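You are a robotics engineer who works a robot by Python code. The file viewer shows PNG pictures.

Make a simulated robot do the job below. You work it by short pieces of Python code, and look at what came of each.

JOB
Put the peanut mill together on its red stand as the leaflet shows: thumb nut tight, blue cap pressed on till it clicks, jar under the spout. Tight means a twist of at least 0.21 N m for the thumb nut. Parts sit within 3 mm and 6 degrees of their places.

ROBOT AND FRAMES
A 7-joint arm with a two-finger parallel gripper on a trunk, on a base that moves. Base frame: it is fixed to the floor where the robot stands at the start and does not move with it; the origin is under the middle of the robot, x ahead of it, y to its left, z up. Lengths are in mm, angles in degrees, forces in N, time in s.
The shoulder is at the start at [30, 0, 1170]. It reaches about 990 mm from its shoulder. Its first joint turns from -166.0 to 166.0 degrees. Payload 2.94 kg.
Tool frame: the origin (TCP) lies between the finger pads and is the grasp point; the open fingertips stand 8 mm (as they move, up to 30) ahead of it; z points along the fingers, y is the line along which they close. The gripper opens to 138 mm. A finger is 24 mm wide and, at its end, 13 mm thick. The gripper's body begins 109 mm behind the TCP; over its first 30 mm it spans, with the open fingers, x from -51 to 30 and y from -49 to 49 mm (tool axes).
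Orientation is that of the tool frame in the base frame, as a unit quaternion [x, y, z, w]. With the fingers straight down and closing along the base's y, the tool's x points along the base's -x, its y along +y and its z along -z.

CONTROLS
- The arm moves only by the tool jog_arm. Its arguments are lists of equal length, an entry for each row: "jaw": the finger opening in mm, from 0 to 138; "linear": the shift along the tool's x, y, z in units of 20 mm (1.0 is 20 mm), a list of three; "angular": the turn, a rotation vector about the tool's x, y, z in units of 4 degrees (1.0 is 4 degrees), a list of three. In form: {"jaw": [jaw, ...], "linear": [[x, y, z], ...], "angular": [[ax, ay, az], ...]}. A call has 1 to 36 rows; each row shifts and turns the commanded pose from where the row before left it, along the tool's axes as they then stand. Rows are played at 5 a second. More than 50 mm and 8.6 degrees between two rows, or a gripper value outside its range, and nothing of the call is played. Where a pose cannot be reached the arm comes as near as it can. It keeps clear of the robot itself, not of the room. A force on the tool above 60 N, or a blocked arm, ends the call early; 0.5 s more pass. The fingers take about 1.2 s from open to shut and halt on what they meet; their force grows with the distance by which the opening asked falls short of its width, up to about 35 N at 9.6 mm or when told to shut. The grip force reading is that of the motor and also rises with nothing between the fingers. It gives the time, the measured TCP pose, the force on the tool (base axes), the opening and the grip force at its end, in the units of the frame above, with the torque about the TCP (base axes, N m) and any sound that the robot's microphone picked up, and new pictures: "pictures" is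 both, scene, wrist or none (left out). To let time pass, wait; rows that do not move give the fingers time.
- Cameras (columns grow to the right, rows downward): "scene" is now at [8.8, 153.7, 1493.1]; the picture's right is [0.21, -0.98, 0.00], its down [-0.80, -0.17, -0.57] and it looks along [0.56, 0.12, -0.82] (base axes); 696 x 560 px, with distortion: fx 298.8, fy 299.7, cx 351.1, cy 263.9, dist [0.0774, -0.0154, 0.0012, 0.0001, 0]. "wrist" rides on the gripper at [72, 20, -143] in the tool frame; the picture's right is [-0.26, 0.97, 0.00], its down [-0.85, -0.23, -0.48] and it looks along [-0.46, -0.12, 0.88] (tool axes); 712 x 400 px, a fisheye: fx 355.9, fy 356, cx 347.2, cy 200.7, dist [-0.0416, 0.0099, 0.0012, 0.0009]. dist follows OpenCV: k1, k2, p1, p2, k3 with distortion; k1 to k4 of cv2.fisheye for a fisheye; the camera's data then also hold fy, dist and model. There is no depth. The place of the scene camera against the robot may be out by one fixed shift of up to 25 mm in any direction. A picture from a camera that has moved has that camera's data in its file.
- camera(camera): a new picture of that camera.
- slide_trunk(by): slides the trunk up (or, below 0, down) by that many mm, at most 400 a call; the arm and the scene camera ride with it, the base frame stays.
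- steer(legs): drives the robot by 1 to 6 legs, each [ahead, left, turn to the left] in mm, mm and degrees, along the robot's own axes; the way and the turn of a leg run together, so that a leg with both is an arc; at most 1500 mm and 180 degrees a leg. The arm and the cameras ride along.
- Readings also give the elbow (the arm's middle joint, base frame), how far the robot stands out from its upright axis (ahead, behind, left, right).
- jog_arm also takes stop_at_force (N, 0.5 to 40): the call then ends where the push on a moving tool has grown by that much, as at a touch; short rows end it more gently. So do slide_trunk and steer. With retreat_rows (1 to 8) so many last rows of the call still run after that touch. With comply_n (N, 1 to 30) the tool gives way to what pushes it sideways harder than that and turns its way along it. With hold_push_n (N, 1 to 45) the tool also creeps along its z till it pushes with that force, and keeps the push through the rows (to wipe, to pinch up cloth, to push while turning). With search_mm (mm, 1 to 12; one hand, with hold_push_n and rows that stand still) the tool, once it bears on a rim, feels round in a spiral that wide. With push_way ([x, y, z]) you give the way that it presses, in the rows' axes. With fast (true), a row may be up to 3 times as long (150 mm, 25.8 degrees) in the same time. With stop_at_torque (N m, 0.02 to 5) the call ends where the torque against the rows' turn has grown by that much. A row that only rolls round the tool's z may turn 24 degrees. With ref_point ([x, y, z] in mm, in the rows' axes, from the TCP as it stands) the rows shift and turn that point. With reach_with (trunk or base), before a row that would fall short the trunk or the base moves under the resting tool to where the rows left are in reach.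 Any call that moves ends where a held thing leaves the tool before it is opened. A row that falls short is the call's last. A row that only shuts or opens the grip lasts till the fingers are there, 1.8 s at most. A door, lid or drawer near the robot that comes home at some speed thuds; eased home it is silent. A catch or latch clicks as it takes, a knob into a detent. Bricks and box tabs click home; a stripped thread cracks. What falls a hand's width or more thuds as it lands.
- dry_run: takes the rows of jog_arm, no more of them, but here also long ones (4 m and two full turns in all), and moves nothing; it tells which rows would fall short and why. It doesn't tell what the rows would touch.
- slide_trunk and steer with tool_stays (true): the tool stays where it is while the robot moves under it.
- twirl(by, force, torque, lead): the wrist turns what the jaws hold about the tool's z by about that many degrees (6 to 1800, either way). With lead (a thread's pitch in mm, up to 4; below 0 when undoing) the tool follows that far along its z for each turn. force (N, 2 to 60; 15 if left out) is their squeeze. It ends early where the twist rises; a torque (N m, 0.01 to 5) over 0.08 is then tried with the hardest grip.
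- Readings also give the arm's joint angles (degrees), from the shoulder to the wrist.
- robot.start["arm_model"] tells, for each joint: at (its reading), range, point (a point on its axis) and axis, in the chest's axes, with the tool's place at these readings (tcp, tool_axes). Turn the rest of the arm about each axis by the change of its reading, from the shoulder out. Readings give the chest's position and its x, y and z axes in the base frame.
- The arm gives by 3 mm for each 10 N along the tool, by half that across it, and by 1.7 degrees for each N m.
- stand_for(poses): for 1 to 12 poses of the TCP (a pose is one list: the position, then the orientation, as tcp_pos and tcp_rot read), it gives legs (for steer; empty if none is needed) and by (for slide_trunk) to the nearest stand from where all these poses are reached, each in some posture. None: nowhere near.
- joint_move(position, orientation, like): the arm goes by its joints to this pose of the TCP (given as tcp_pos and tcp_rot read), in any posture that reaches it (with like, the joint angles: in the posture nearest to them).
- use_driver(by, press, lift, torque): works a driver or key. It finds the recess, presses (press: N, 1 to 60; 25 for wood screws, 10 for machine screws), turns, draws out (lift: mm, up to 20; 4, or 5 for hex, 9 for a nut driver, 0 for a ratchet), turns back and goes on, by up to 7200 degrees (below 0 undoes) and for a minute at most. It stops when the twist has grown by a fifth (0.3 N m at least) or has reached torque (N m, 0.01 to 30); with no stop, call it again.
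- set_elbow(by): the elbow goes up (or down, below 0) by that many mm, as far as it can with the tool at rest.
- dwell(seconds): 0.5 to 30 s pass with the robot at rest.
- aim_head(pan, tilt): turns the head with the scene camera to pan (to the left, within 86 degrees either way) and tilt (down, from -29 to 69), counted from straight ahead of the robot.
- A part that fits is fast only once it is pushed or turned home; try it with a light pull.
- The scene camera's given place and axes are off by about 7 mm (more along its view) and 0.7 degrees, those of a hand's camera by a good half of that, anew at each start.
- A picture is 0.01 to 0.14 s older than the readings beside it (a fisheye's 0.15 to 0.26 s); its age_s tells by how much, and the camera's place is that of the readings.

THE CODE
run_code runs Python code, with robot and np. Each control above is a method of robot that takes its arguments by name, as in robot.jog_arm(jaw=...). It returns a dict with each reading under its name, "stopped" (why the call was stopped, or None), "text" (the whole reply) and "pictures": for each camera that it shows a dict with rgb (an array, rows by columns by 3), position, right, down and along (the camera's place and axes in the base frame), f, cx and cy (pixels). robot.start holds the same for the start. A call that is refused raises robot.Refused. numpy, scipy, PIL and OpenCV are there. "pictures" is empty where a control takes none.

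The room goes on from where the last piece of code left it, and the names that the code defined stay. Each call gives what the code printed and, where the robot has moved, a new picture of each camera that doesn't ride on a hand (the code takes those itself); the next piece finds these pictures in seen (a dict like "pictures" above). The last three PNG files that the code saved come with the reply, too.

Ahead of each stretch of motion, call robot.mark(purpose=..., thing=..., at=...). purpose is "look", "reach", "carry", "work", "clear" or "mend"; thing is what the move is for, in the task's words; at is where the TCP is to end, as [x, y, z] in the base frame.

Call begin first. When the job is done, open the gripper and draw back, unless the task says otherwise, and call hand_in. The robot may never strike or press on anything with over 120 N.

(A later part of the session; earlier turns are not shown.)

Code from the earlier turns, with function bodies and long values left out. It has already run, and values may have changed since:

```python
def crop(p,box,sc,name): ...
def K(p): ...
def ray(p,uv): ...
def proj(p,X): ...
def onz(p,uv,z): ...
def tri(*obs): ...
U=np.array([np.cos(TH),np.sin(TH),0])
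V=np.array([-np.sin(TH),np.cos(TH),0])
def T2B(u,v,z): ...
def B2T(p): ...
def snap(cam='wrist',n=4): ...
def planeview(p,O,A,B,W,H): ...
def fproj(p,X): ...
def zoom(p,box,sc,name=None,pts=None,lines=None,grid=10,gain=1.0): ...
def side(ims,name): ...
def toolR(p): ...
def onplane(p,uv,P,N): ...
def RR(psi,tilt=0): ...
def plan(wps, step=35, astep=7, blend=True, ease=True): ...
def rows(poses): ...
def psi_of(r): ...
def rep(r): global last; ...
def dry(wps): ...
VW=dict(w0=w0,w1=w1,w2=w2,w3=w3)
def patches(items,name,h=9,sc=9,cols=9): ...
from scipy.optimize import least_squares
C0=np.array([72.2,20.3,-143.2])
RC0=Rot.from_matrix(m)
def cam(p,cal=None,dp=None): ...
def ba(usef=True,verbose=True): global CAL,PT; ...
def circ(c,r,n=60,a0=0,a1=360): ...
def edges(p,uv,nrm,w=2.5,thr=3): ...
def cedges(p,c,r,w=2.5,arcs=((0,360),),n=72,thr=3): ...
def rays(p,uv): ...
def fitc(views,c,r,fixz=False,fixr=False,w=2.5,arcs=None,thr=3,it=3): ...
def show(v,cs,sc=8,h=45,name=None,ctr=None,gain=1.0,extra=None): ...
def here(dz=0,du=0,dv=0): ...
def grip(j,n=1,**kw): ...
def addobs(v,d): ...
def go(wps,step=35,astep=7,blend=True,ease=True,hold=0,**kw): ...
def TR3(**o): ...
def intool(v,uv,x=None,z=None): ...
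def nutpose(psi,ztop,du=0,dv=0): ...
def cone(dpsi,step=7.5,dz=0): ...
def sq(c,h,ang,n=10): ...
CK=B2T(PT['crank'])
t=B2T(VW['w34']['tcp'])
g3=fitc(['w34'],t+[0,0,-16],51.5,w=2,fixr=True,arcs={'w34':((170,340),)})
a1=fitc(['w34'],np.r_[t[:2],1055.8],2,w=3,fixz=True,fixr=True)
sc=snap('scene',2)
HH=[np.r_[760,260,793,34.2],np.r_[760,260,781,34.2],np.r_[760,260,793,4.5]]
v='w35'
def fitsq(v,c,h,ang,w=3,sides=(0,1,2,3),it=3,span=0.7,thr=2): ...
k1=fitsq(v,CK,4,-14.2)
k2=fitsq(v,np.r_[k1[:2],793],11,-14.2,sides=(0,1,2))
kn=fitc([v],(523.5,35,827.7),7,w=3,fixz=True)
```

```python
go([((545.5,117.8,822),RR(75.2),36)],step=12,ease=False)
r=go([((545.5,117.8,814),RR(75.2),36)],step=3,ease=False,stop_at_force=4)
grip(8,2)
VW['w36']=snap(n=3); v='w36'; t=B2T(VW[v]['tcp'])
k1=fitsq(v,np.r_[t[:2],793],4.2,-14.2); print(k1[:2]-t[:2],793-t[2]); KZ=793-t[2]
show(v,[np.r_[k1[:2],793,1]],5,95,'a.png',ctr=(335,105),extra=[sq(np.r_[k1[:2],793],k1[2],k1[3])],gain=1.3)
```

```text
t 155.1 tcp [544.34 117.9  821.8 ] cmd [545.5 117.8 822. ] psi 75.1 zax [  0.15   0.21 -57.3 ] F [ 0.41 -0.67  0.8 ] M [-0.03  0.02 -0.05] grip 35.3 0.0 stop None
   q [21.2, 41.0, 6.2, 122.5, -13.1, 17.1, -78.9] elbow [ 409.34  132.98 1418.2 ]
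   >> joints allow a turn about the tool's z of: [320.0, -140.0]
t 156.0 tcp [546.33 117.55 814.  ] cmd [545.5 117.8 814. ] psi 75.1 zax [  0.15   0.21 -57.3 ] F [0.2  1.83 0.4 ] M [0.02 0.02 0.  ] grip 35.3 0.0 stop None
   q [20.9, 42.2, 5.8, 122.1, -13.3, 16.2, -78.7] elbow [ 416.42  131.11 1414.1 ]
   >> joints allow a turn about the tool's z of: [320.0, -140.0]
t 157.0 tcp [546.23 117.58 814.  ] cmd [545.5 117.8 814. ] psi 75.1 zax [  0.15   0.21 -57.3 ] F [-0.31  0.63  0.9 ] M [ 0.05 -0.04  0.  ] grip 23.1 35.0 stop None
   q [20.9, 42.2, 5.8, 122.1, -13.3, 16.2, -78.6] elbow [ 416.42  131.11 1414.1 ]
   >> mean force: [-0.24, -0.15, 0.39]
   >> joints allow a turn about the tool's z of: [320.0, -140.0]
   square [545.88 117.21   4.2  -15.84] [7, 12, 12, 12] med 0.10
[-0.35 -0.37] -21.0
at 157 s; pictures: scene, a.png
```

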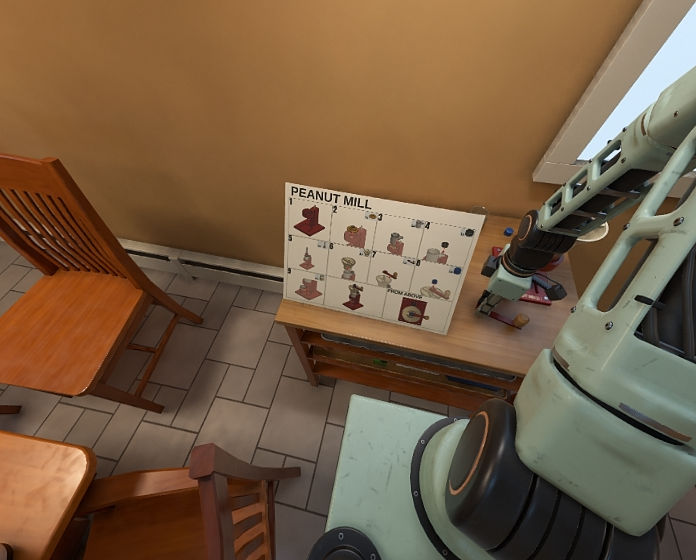

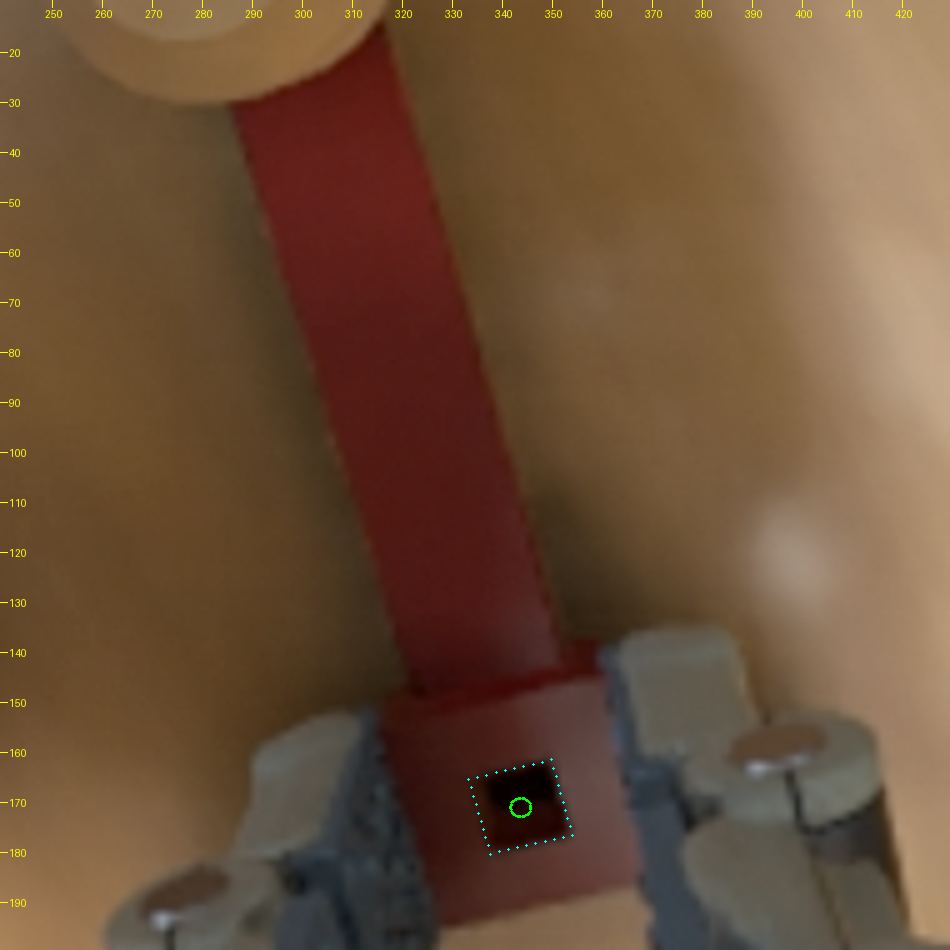

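```python
robot.mark(purpose='carry',thing='crank',at=T2B(656.4,13,1066).tolist())
go([((546,117,1120),RR(80),8),((655,15,1135),RR(90),8),((656.5,13.6,1095),RR(90),8)],hold=1)
VW['w37']=snap(); v='w37'; t=B2T(VW[v]['tcp'])
k1=fitsq(v,t+[0,0,KZ],4.2,0); print(k1[:2]-t[:2])
g3=fitc([v],np.r_[656.5,13,1020],51.5,w=3,fixr=True,arcs={v:((160,255),(285,350))}); print(g3[:3]-t)
side([show(v,[g3],4,100,ctr=(343,130),extra=[sq(np.r_[k1[:2],t[2]+KZ],k1[2],k1[3])],gain=1.3),show('w34',[a1],14,28,ctr=(343,192),extra=[sq(a1[:3]-[0,0,10.8],3.7,0),sq(a1[:3]-[0,0,22.8],3.7,0)])],'a.png')
```

```text
t 160.8 tcp [ 657.06   12.08 1096.8 ] cmd [ 656.5   13.6 1095. ] psi 90.0 zax [  0.19   0.13 -57.3 ] F [-0.32  0.   -0.7 ] M [ 0.   -0.02 -0.03] grip 23.1 34.9 stop None
   q [33.6, 28.4, 14.4, 85.0, -7.3, 67.3, -107.7] elbow [ 336.2   119.62 1473.2 ]
   >> joints allow a turn about the tool's z of: [320.0, -70.0]
   square [656.96  11.46   4.35  -0.74] [9, 12, 12, 12] med 0.11
[-0.09 -0.62]
   circle [ 656.86   13.   1020.71   51.5 ] n [31] med px 0.10
[ -0.2    0.92 -76.09]
at 161 s; pictures: scene, a.png
```

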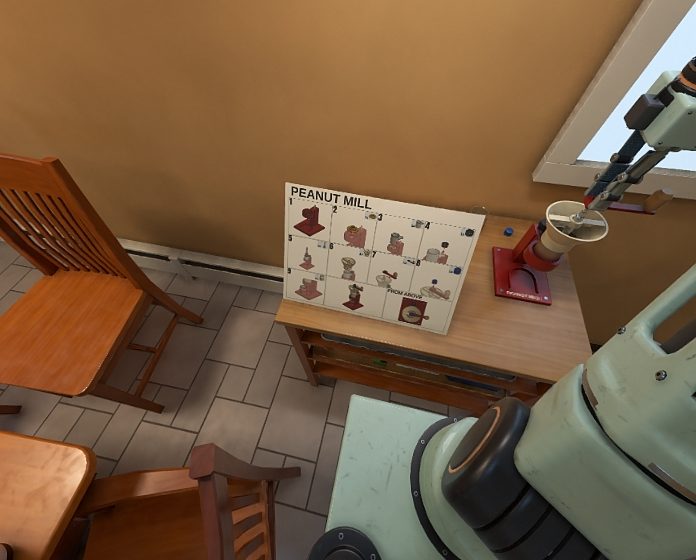

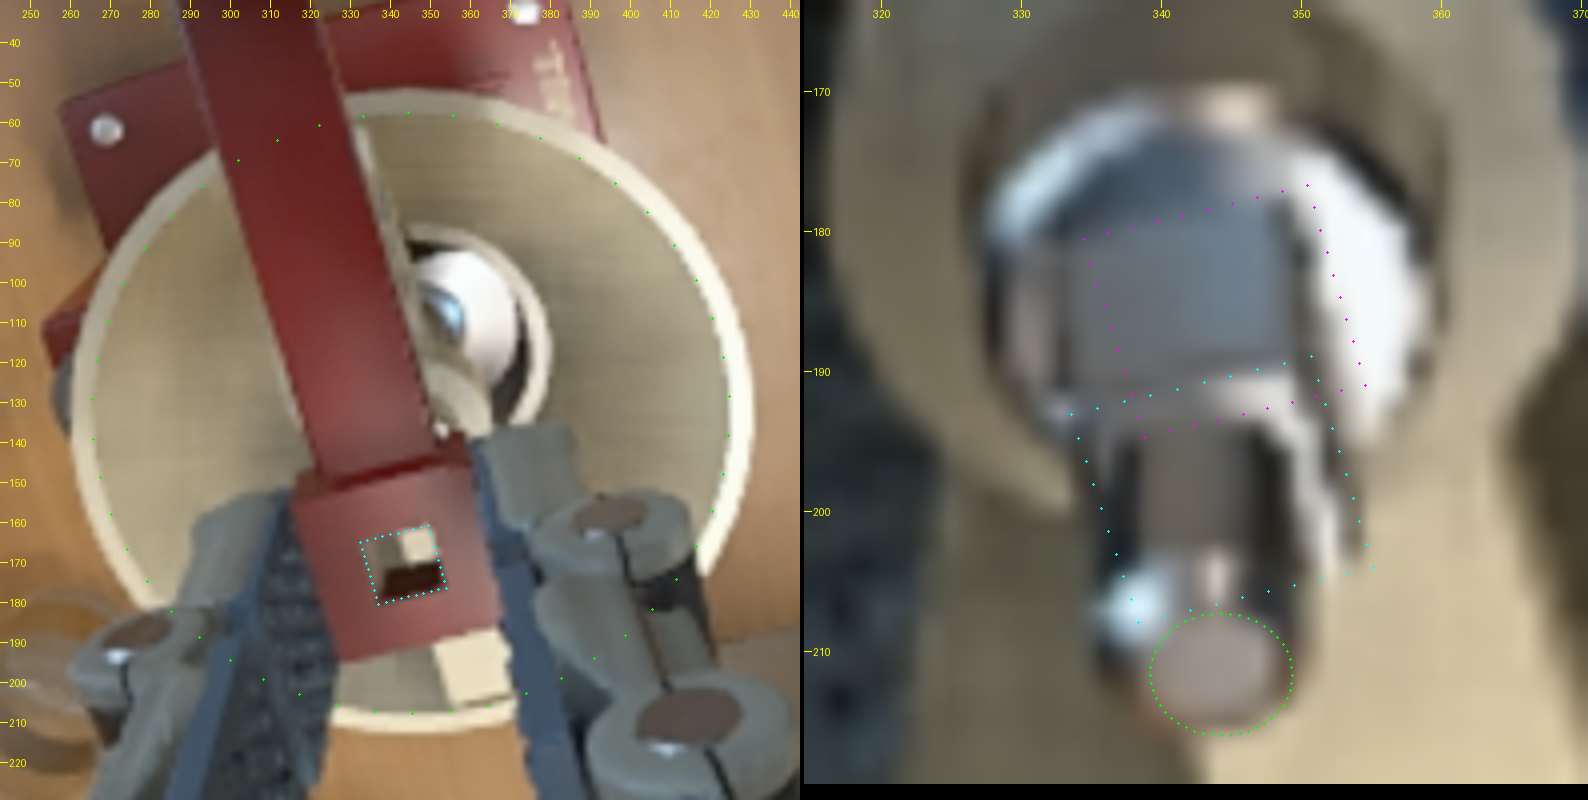

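```python
r=go([((656.2,14.6,1090),RR(90),8),((656.2,14.6,1080),RR(90),8)],step=3,ease=False,stop_at_force=4)
VW['w38']=snap(); v='w38'; t=B2T(VW[v]['tcp'])
k1=fitsq(v,t+[0,-0.6,KZ],4.3,0,w=1.5); print(k1[:2]-t[:2])
a2=fitc([v],np.r_[k1[:2],1055.8],2,w=3,fixz=True,fixr=True); print(a2[:2]-k1[:2])
side([show(v,[a2],14,28,ctr=(343,170),extra=[sq(np.r_[k1[:2],t[2]+KZ],k1[2],k1[3])],gain=1.3),zoom(VW['w36'],(240,0,330,60),4),zoom(VW['w38'],(240,0,330,60),4)],'a.png')
```

```text
t 162.4 tcp [ 657.63   12.83 1081.2 ] cmd [ 656.2   14.6 1080. ] psi 89.9 zax [  0.16  -0.03 -57.3 ] F [ 0.41  0.6  -1.  ] M [ 0.03 -0.02 -0.01] grip 23.1 34.9 stop None
   q [33.4, 29.1, 14.3, 86.5, -7.5, 65.1, -107.3] elbow [ 341.91  116.85 1469.6 ]
   >> joints allow a turn about the tool's z of: [320.0, -100.0]
   square [657.61  12.18   4.28   0.32] [9, 12, 11, 12] med 0.11
[-0.02 -0.65]
   circle [ 656.98   11.33 1055.8     2.  ] n [72] med px 0.12
[-0.63 -0.85]
at 162 s; pictures: scene, a.png
```

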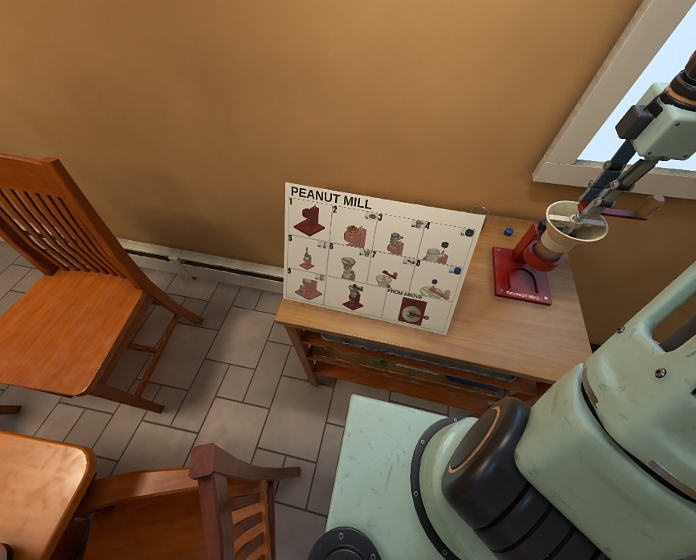

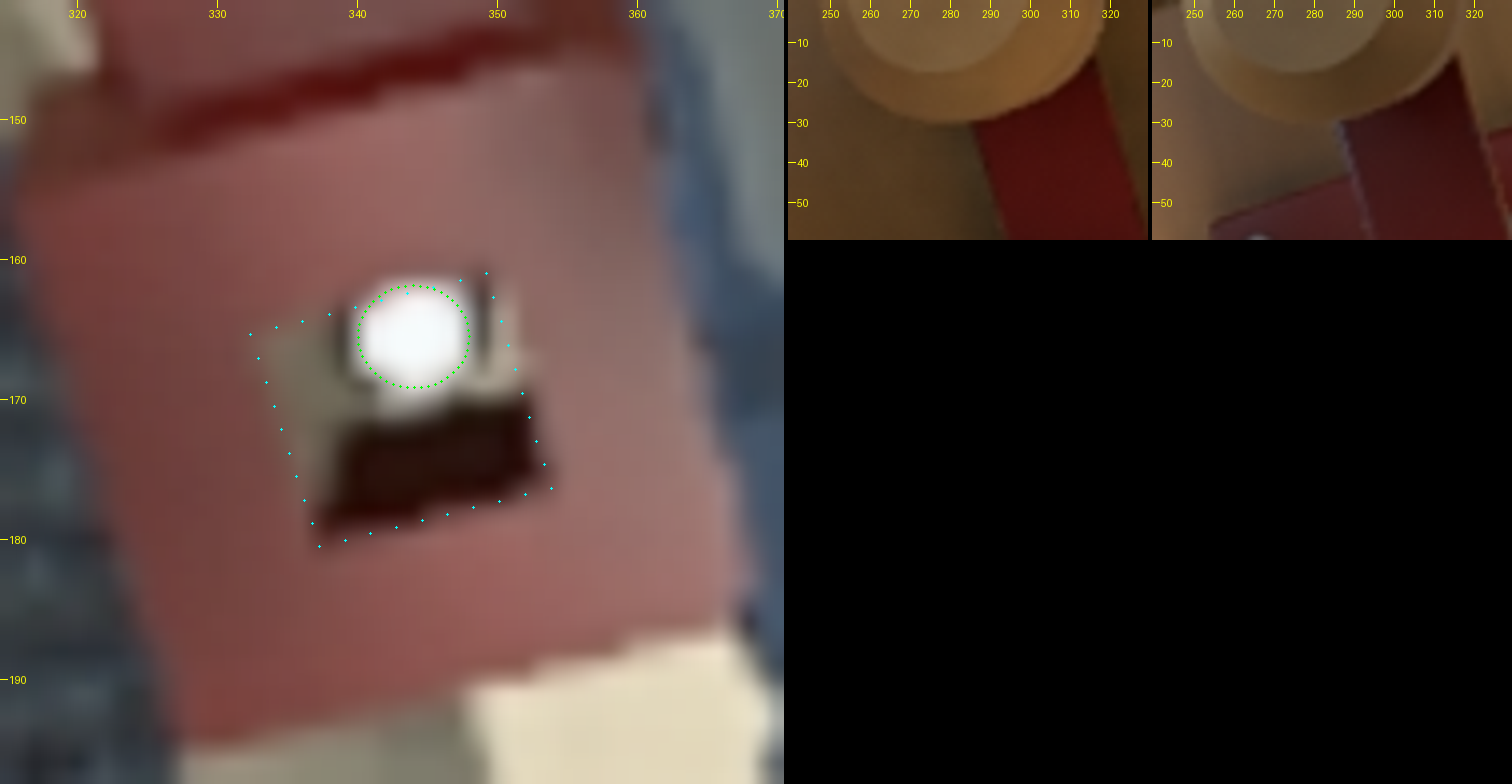

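```python
go([((655.6,13.8,1079),RR(90),8)],ease=False)
r=go([((655.6,13.8,1058),RR(90),8)],step=1.5,ease=False,stop_at_force=6)
VW['w39']=snap(); v='w39'; t=B2T(VW[v]['tcp'])
a2=fitc([v],np.r_[t[:2]+[0,-0.6],1055.8],2,w=3,fixz=True,fixr=True); print(a2[:3]-t)
side([show(v,[a2],14,28,ctr=(343,170),extra=[sq(t+[0,-0.65,KZ],4.3,0)],gain=1.3),zoom(VW[v],(240,0,330,60),4)],'a.png')
```

```text
t 162.7 tcp [ 656.12   13.66 1079.  ] cmd [ 655.6   13.8 1079. ] psi 89.9 zax [  0.16  -0.03 -57.3 ] F [ 0.   0.  -1.4] M [ 0.01 -0.   -0.03] grip 23.1 35.1 stop None
   q [33.5, 29.1, 14.3, 86.8, -7.5, 64.8, -107.4] elbow [ 341.91  116.85 1469.6 ]
   >> joints allow a turn about the tool's z of: [320.0, -100.0]
t 165.6 tcp [ 657.32   13.15 1066.9 ] cmd [ 655.6   13.8 1066.3] psi 89.9 zax [  0.16  -0.03 -57.3 ] F [ 0.37 -1.39 -0.2 ] M [0.01 0.01 0.01] grip 23.1 34.9 stop stopped in row 12: the force on the tool changed by as much as was asked; the commanded pose now lies on the row's line, as far along as the tool got
   q [33.5, 29.8, 14.1, 87.8, -7.7, 63.1, -107.3] elbow [ 343.66  118.89 1465.3 ]
   >> joints allow a turn about the tool's z of: [330.0, -100.0]
   >> stopped in row 12: the force on the tool changed by as much as was asked; the commanded pose now lies on the row's line, as far along as the tool got
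   circle [ 657.52   12.57 1055.8     2.  ] n [64] med px 0.13
[  0.21  -0.58 -11.1 ]
at 166 s; pictures: scene, a.png
```

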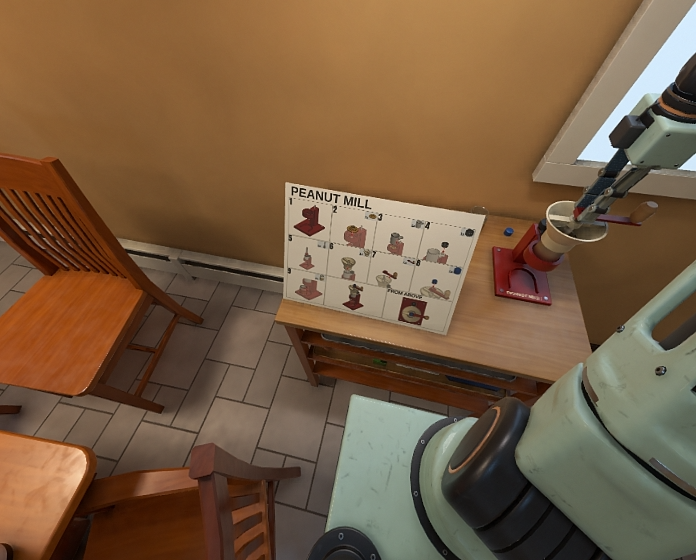

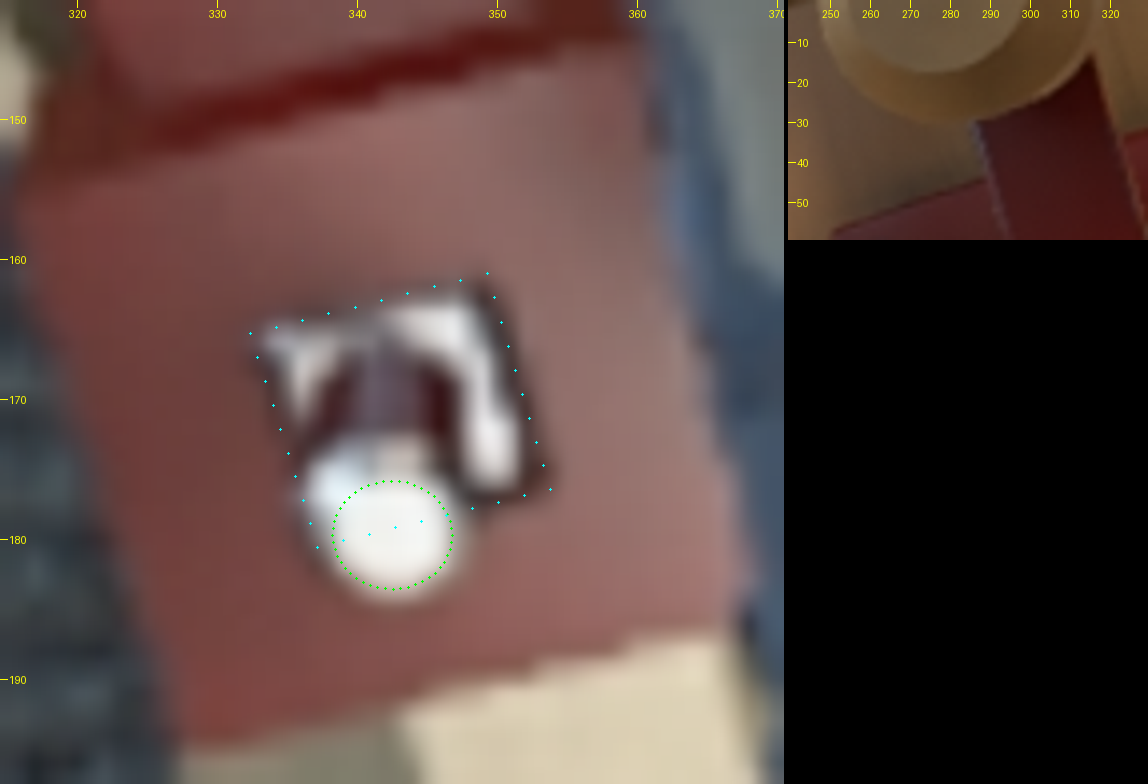

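```python
TR3(w17=(256.5,115),w3=(141.7,169.3),w14=(82,217.5),w11=(108,344))
cs=[np.r_[825,32.5,795,7.3],np.r_[825,32.5,793,9],np.r_[825,32.5,781,9]]
side([show(v,cs,7,27,gain=1.4,ctr=fproj(cam(v),T2B(825,32.5,788))[0]) for v in('w3','w4','w14','w17')],'a.png')
j1=fitc(['w1','w6','w14','w22'],(822,133,845),22,w=4)
js=[j1,np.r_[j1[:2],781,25],np.r_[j1[:2],830,25]]
side([show(v,js,5,50,gain=1.2,ctr=fproj(cam(v),T2B(*j1[:2],815))[0]) for v in('w6','w22')]+[show('w4',js,4,68,gain=1.2,ctr=fproj(cam('w4'),T2B(*j1[:2],815))[0])],'b.png')
TR3(w17=(165,303),w2=(106,234));TR3(w17=(96,250),w2=(57,200))
```

```text
tri [821.59  32.19 796.9 ] [0.7, 1.2, 0.1, 0.9]
   circle [823.06 135.43 847.04  22.29] n [61, 51, 30, 69] med px 0.43
   tri [ 865.43   33.19 1001.9 ] [0.0, 0.0]
   tri [ 867.24  -25.39 1002.1 ] [0.5, 0.5]
at 166 s; pictures: a.png, b.png
```

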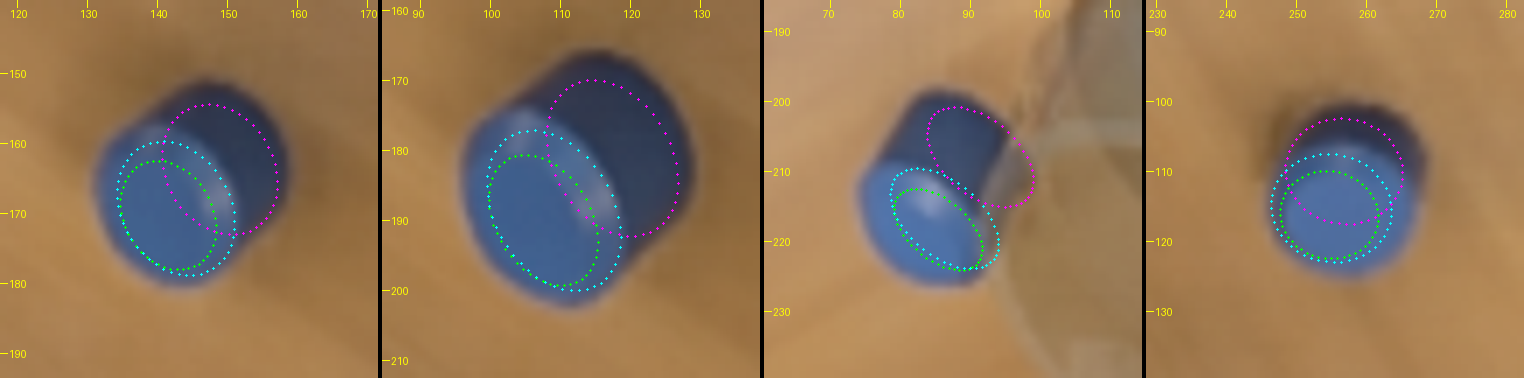

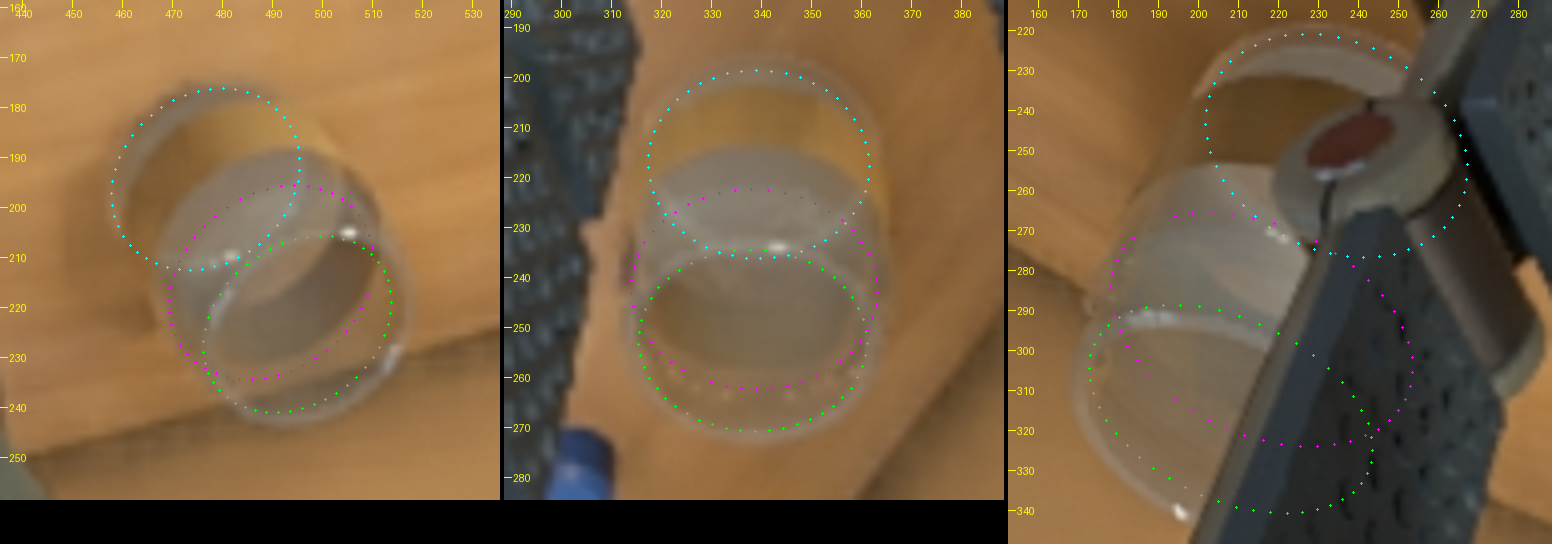

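```python
def boxpts(x,y,z,s=8):
    g=[np.linspace(a,b,max(2,int((b-a)/s)+1)) for a,b in(x,y,z)]; return np.array(np.meshgrid(*g)).reshape(3,-1).T
def handpts(j):
    a=np.radians(np.arange(0,360,15)); cyl=np.array([[46*np.cos(t),46*np.sin(t),z] for t in a for z in np.arange(-320,-190,10)])
    camb=RC0.apply(boxpts((-14,14),(-14,14),(-38,3),7))+C0
    return dict(body=boxpts((-30,30),(-50,50),(-195,-109)),block=boxpts((-52,-30),(-24,24),(-175,-118)),wrist=cyl,cam=np.r_[camb,boxpts((30,85),(14,26),(-200,-160))],
      fing=np.concatenate([np.r_[boxpts((-12,12),(j/2,j/2+13),(2,30),5),boxpts((-13,13),(j/2,j/2+22),(-109,2),6)]*[1,s,1] for s in(1,-1)]))
def dbox(P,lo,hi): d=np.maximum(np.array(lo)-P,P-np.array(hi)); return np.linalg.norm(np.maximum(d,0),axis=1)+np.minimum(d.max(1),0)
def dcyl(P,c,r,z0,z1): d=np.stack([np.hypot(P[:,0]-c[0],P[:,1]-c[1])-r,np.maximum(z0-P[:,2],P[:,2]-z1)],1); return np.linalg.norm(np.maximum(d,0),axis=1)+np.minimum(d.max(1),0)
def dleaf(P):
    a=np.array([457,785.]);b=np.array([610,1047.]);t=np.clip((P[:,[0,2]]-a)@(b-a)/((b-a)@(b-a)),0,1); return np.hypot(np.linalg.norm(P[:,[0,2]]-a-t[:,None]*(b-a),axis=1),np.maximum(194-P[:,1],0))-3
OBST=dict(wall=lambda P:892-P[:,0],frame=lambda P:dbox(P,(865,-900,942),(900,34,2000)),col=lambda P:dbox(P,(690,-2,780),(745,30,913)),nut=lambda P:dcyl(P,(726,14),14,912,939),
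  ring=lambda P:dcyl(P,(656,14),37,880,914),barrel=lambda P:dcyl(P,(656,14),31,914,975),hop=lambda P:np.min([dcyl(P,(656,14),31+23*(z-972)/49,z-6,z) for z in np.linspace(978,1021,8)],0),
  crank=lambda P:np.minimum(dbox(P,(644,-84,1033),(668,26,1064)),dcyl(P,(656,-72),12,1033,1082)),leaf=dleaf,lbase=lambda P:dbox(P,(457,194,780),(649,620,785)),holder=lambda P:dcyl(P,(760,260),35,780,797),jar=lambda P:dcyl(P,(823,135.5),28,780,850),plate=lambda P:dbox(P,(595,-51,780),(755,79,795)))
def clear(poses,skip=(),lim=30):
    best={}
    for p,R,j in poses:
        for hn,H in handpts(max(j,10)).items():
            P=B2T(R.apply(H)+p)
            for on,f in OBST.items():
                if on in skip: continue
                d=f(P).min()
                if d<best.get((hn,on),(lim,))[0]: best[(hn,on)]=(round(float(d),1),B2T(p).round().tolist())
    for k,v_ in sorted(best.items(),key=lambda kv:kv[1][0]): print('  ',k,v_)
CP=np.array([823,32,789.5])
for psi,tl in((-14,11),(-14,10),(-8,10)):
    RP=RR(psi,tl); zP=B2T(RP.as_matrix()[:,2]); gP=CP-25.2*zP
    W=[((655.6,13.8,1135),RR(88),36),((760,55,1130),RR(psi+25,tl*0.6),38),(gP-200*zP,RP,38),(gP-45*zP,RP,38)]
    print(psi,tl,len(plan(W))); clear(plan(W+[(gP,RP,38)],step=20,astep=5))
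```

```text
-14 11 23
   ('fing', 'crank') (-6.8, [656.0, 14.0, 1074.0])
   ('body', 'col') (12.8, [818.0, 33.0, 814.0])
   ('body', 'nut') (15.9, [818.0, 33.0, 814.0])
   ('block', 'frame') (17.1, [818.0, 33.0, 814.0])
   ('cam', 'hop') (17.6, [803.0, 37.0, 895.0])
   ('fing', 'hop') (23.2, [656.0, 14.0, 1074.0])
   ('wrist', 'hop') (25.7, [814.0, 34.0, 837.0])
   ('body', 'hop') (28.0, [807.0, 36.0, 876.0])
-14 10 23
   ('fing', 'crank') (-6.8, [656.0, 14.0, 1074.0])
   ('block', 'frame') (14.7, [819.0, 33.0, 814.0])
   ('body', 'col') (15.1, [819.0, 33.0, 814.0])
   ('body', 'nut') (18.7, [819.0, 33.0, 814.0])
   ('cam', 'hop') (18.8, [808.0, 36.0, 876.0])
   ('fing', 'hop') (23.2, [656.0, 14.0, 1074.0])
   ('wrist', 'hop') (29.6, [815.0, 34.0, 837.0])
-8 10 22
   ('fing', 'crank') (-6.8, [656.0, 14.0, 1074.0])
   ('cam', 'hop') (4.2, [808.0, 34.0, 875.0])
   ('block', 'frame') (15.2, [819.0, 33.0, 814.0])
   ('body', 'col') (20.2, [819.0, 33.0, 814.0])
   ('body', 'nut') (22.5, [819.0, 33.0, 814.0])
   ('cam', 'nut') (22.6, [819.0, 33.0, 814.0])
   ('fing', 'hop') (23.2, [656.0, 14.0, 1074.0])
   ('wrist', 'hop') (27.9, [815.0, 33.0, 837.0])
   ('cam', 'barrel') (29.8, [817.0, 33.0, 822.0])
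at 166 s; pictures: none, as the robot has not moved
```

```python
RP=RR(-14,10); zP=B2T(RP.as_matrix()[:,2]); gP=CP-25.2*zP
robot.mark(purpose='clear',thing='crank',at=T2B(657,14,1120).tolist())
grip(33)
robot.mark(purpose='reach',thing='blue cap',at=T2B(*gP).tolist())
go([((655.6,13.8,1135),RR(88),36),((760,55,1130),RR(11,6),38),(gP-200*zP,RP,38),(gP-40*zP,RP,38)])
VW['w40']=snap(); v='w40'; t=B2T(VW[v]['tcp'])
c1=fitc([v],(823,32,796.5),9,w=3,fixz=True)
c2=fitc([v],np.r_[c1[:2],794.5],11,w=2,fixz=True,arcs={v:((-120,60),)})
c3=fitc([v],np.r_[c2[:2],781],c2[3],w=2,fixz=True,fixr=True,arcs={v:((80,220),)})
crop(VW[v],(0,0,712,400),2,'a.png');show(v,[c1,c2,c3],10,35,'b.png',gain=1.4)
```

```text
t 166.1 tcp [ 657.35   13.24 1066.8 ] cmd [ 655.6   13.8 1066.3] psi 89.9 zax [  0.16  -0.03 -57.3 ] F [-0.16 -0.47  0.3 ] M [ 0.02 -0.03  0.02] grip 33.2 0.1 stop None
   q [33.5, 29.8, 14.1, 87.8, -7.7, 63.1, -107.3] elbow [ 342.8   117.29 1465.2 ]
   >> mean force: [0.47, -0.16, 0.18]
   >> joints allow a turn about the tool's z of: [330.0, -100.0]
t 171.2 tcp [811.66  32.8  854.5 ] cmd [812.01  34.74 853.71] psi -13.8 zax [  9.64  -2.45 -56.43] F [-0.   -0.32  0.2 ] M [ 0.01  0.04 -0.02] grip 36.0 0.1 stop None
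   q [14.4, 61.2, -4.1, 67.5, 5.8, 41.5, -5.9] elbow [ 484.44  137.75 1313.5 ]
   >> joints allow a turn about the tool's z of: [200.0, -200.0]
   circle [823.63  32.38 796.5    9.09] n [36] med px 0.26
   circle [823.08  30.63 794.5   11.04] n [36] med px 0.12
   circle [822.53  30.88 781.    11.04] n [28] med px 0.10
at 171 s; pictures: scene, a.png, b.png
```

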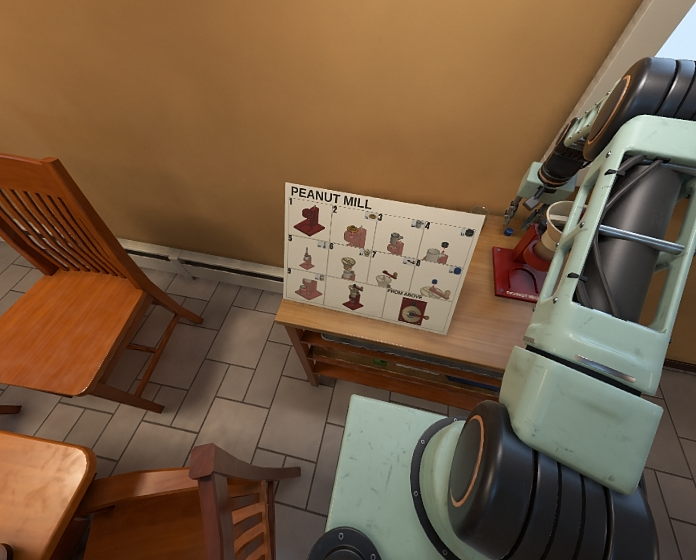

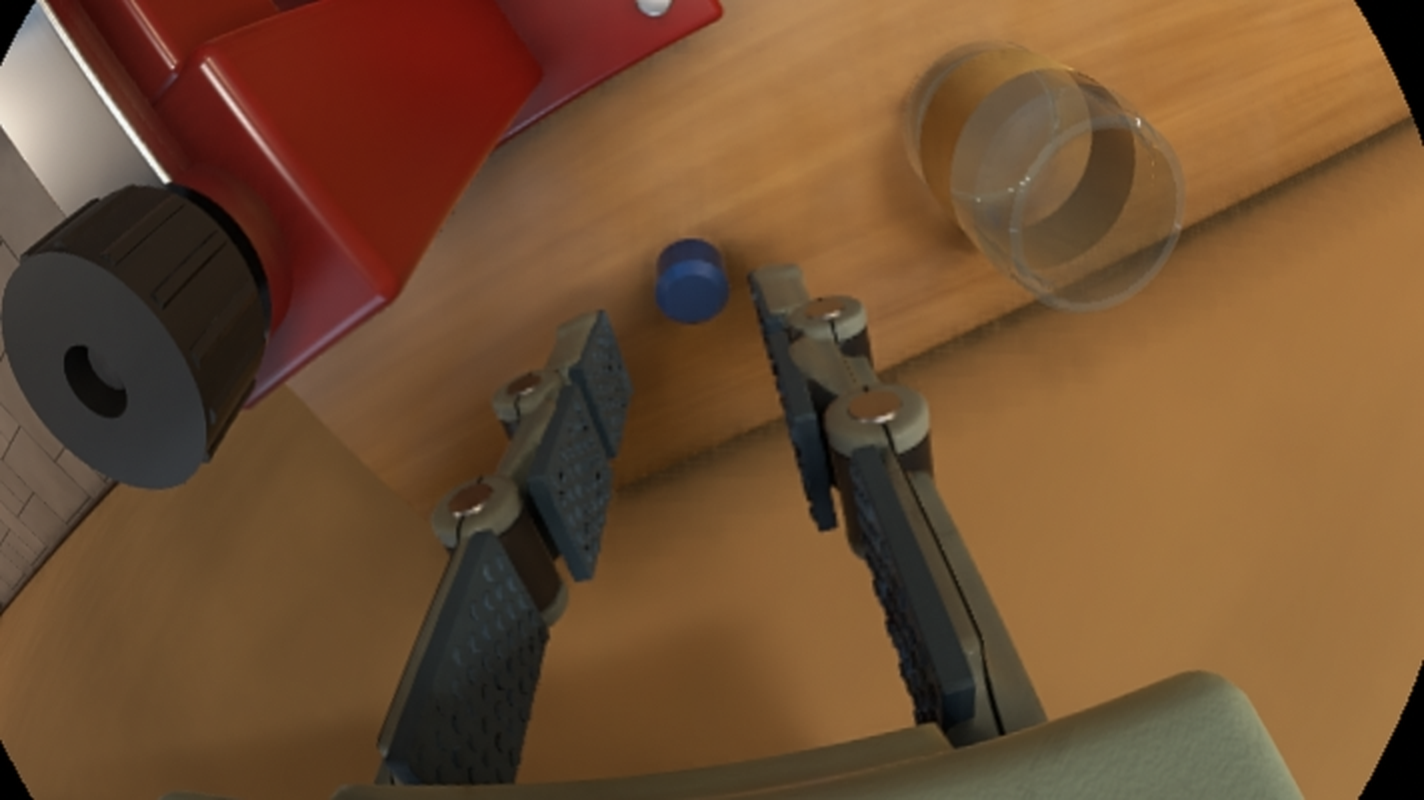

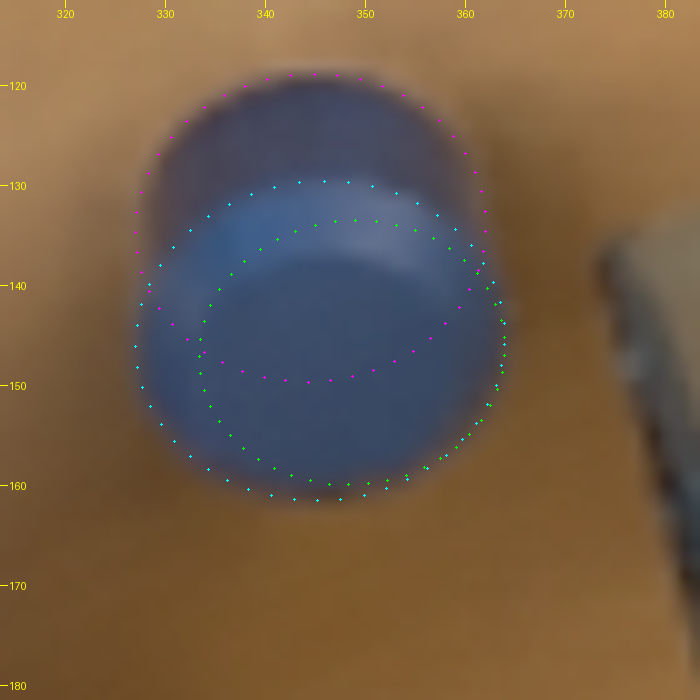

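```python
CP=np.array([823,32.5,789.3]); gP=CP-25.2*zP
r=go([(gP,RP,36)],step=8,stop_at_force=5)
if not r['stopped']: grip(0,2)
VW['w41']=snap(); v='w41'; t=B2T(VW[v]['tcp']); q=t+25.5*zP
c2=fitc([v],np.r_[q[:2],795],11.04,w=3,fixz=True,fixr=True,arcs={v:((-80,30),)})
c3=fitc([v],np.r_[q[:2],781],11.04,w=3,fixz=True,fixr=True,arcs={v:((100,200),)}); print(c3[:3]-t,c2[:3]-t)
show(v,[c2,c3],10,40,'b.png',gain=1.4)
```

```text
t 173.3 tcp [817.93  32.9  815.2 ] cmd [818.75  33.56 814.12] psi -13.8 zax [  9.64  -2.45 -56.43] F [0.82 0.25 0.3 ] M [-0.04  0.    0.02] grip 36.2 0.0 stop None
   q [14.4, 66.5, -3.9, 63.8, 5.9, 39.9, -5.8] elbow [ 497.02  136.87 1278.8 ]
   >> joints allow a turn about the tool's z of: [200.0, -200.0]
t 174.3 tcp [817.89  32.8  815.4 ] cmd [818.75  33.56 814.12] psi -13.8 zax [  9.64  -2.45 -56.43] F [-0.16 -0.79 -0.1 ] M [-0.03 -0.01 -0.03] grip 21.7 34.5 stop None
   q [14.5, 66.5, -3.9, 63.8, 5.9, 39.9, -5.8] elbow [ 497.11  136.21 1283.5 ]
   >> mean force: [0.1, 0.16, 0.13]
   >> joints allow a turn about the tool's z of: [200.0, -200.0]
   circle [821.31  31.23 795.    11.04] n [22] med px 0.25
   circle [821.95  31.95 781.    11.04] n [20] med px 0.11
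[  4.05  -0.86 -34.4 ] [  3.42  -1.58 -20.4 ]
at 174 s; pictures: scene, b.png
```

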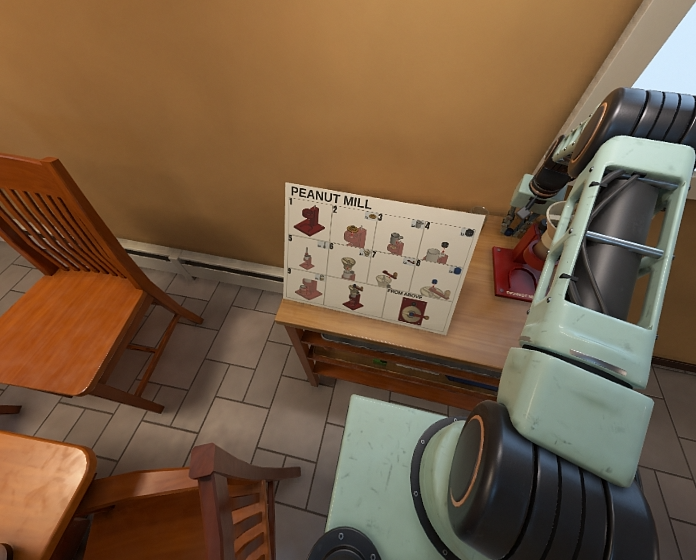

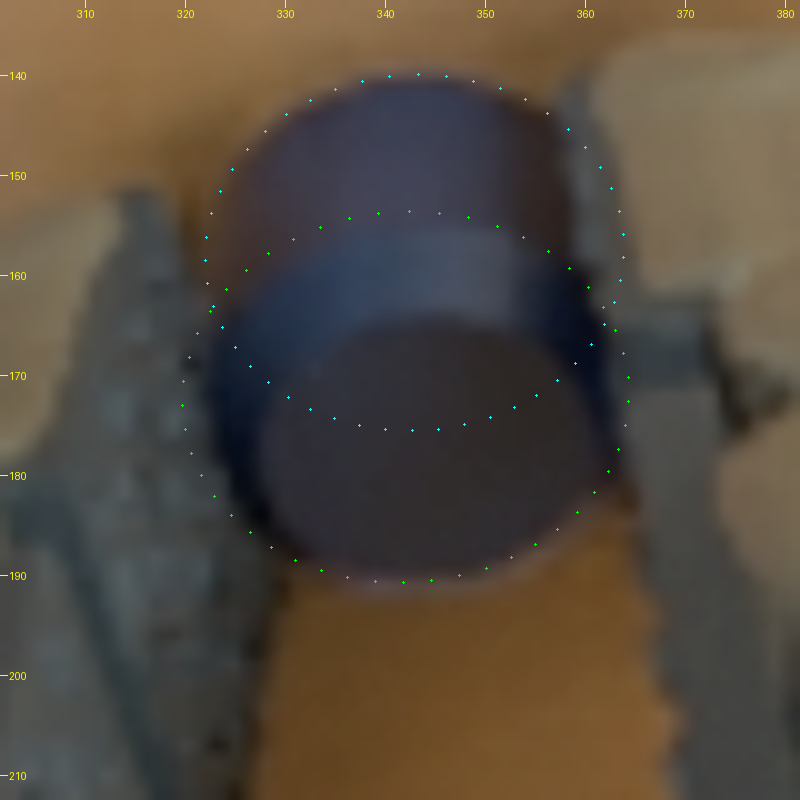

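```python
CO=c3[:3]-t
tg=np.array([656.2,13.8,1080])-CO
W=[(gP-290*zP,RP,0),(tg+[8,2,25],RP,0),(tg,RP,0)]
clear(plan(W,step=20),lim=16)
robot.mark(purpose='carry',thing='blue cap',at=T2B(*(tg-[0,0,34])).tolist())
go(W,hold=1)
VW['w42']=snap(); v='w42'; t=B2T(VW[v]['tcp'])
c3=fitc([v],t+CO,11.04,w=2,fixz=True,fixr=True,arcs={v:((100,200),)}); print(c3[:3]-t)
g3=fitc([v],np.r_[656.5,13,1020.7],51.5,w=3,fixr=True,arcs={v:((100,255),)})
a2=fitc([v],np.r_[g3[:2],g3[2]+35.1],2,w=3,fixz=True,fixr=True); print(a2[:3]-c3[:3])
k2=fitsq(v,np.r_[a2[:2],g3[2]+25],11.3,0,sides=(1,2,3))
show(v,[c3,a2,g3],8,60,'b.png',gain=1.3,ctr=(343,140),extra=[sq(np.r_[k2[:2],g3[2]+25],k2[2],k2[3])])
```

```text
('block', 'frame') (15.8, [817.0, 34.0, 822.0])
t 177.8 tcp [ 651.85   13.84 1114.8 ] cmd [ 652.15   14.66 1114.4 ] psi -13.8 zax [  9.74  -2.48 -56.41] F [-0.25  0.19 -0.4 ] M [-0.04  0.01 -0.01] grip 21.7 35.2 stop None
   q [19.1, 19.3, -6.4, 95.8, 4.8, 55.2, -13.4] elbow [ 306.41  167.29 1498.8 ]
   >> joints allow a turn about the tool's z of: [230.0, -170.0]
   circle [ 655.92   12.93 1080.4    11.04] n [19] med px 0.13
[  4.07  -0.91 -34.4 ]
   circle [ 656.6    12.65 1022.11   51.5 ] n [31] med px 0.10
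   circle [ 655.46   11.94 1057.21    2.  ] n [65] med px 0.28
[ -0.46  -0.98 -23.19]
   square [657.44  12.12  12.74  -3.79] [11, 12, 11] med 0.11
at 178 s; pictures: scene, b.png
```

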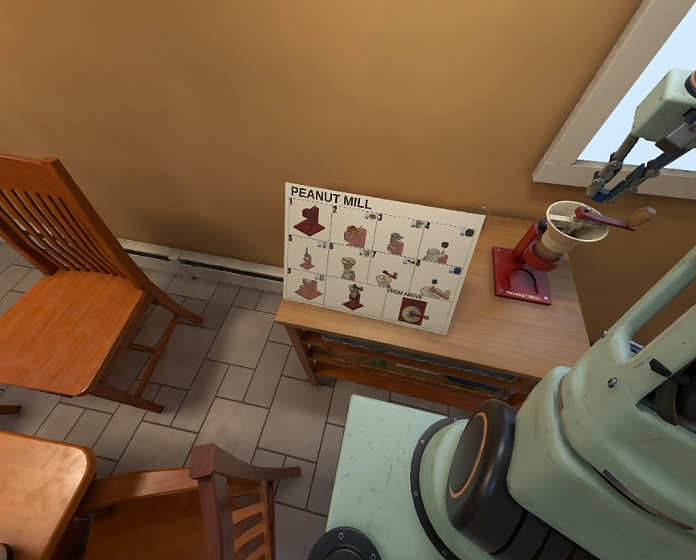

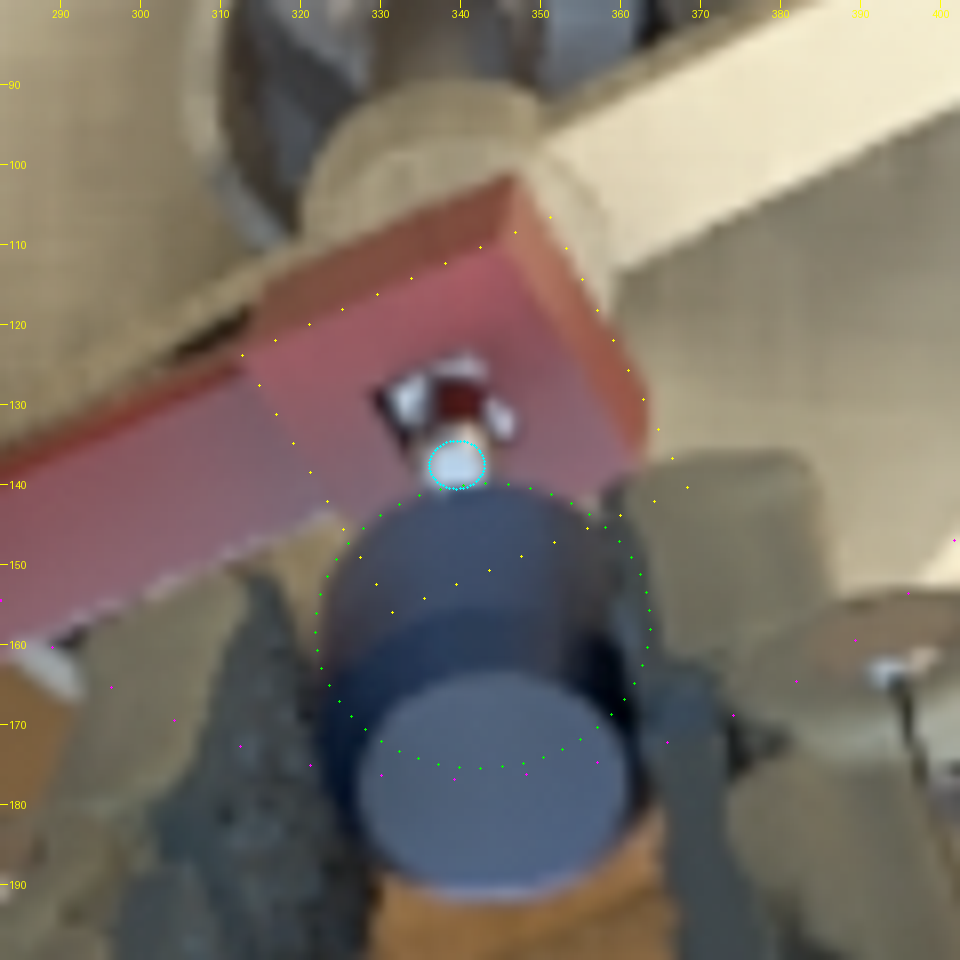

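```python
p=np.array(here(-20.5,0.2,-1.1))
go([(p,RP,0)],step=8)
r=go([(p-[0,0,18],RP,0)],step=1.5,ease=False,stop_at_force=4)
VW['w43']=snap(n=3); v='w43'; t=B2T(VW[v]['tcp']); print('cap bottom',t+CO)
c3=fitc([v],t+CO,11.04,w=2,fixz=True,fixr=True,arcs={v:((100,200),)}); print(c3[:3]-t)
show(v,[c3],9,45,'b.png',gain=1.3,ctr=(343,155),extra=[sq(np.r_[c3[:2],1045.5],11.3,0)])
```

```text
t 179.1 tcp [ 653.65   12.91 1093.9 ] cmd [ 652.35   13.56 1093.9 ] psi -13.8 zax [  9.74  -2.48 -56.41] F [-0.13 -0.7  -0.3 ] M [-0.   -0.01  0.  ] grip 21.7 34.7 stop None
   q [19.3, 20.7, -6.3, 97.3, 5.1, 52.3, -13.7] elbow [ 315.03  165.01 1493.3 ]
   >> joints allow a turn about the tool's z of: [230.0, -210.0]
t 181.8 tcp [ 653.17   12.13 1080.5 ] cmd [ 652.35   13.56 1079.9 ] psi -13.8 zax [  9.74  -2.48 -56.41] F [ 0.79 -0.48  2.  ] M [ 0.01  0.02 -0.04] grip 21.7 34.8 stop stopped in row 11: the force on the tool changed by as much as was asked; the commanded pose now lies on the row's line, as far along as the tool got
   q [19.4, 21.4, -6.2, 98.5, 5.3, 50.5, -13.9] elbow [ 318.8   164.89 1492.8 ]
   >> joints allow a turn about the tool's z of: [230.0, -210.0]
   >> stopped in row 11: the force on the tool changed by as much as was asked; the commanded pose now lies on the row's line, as far along as the tool got
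cap bottom [ 657.22   11.27 1046.1 ]
   circle [ 657.17   11.43 1046.1    11.04] n [16] med px 0.11
[  4.   -0.7 -34.4]
at 182 s; pictures: scene, b.png
```

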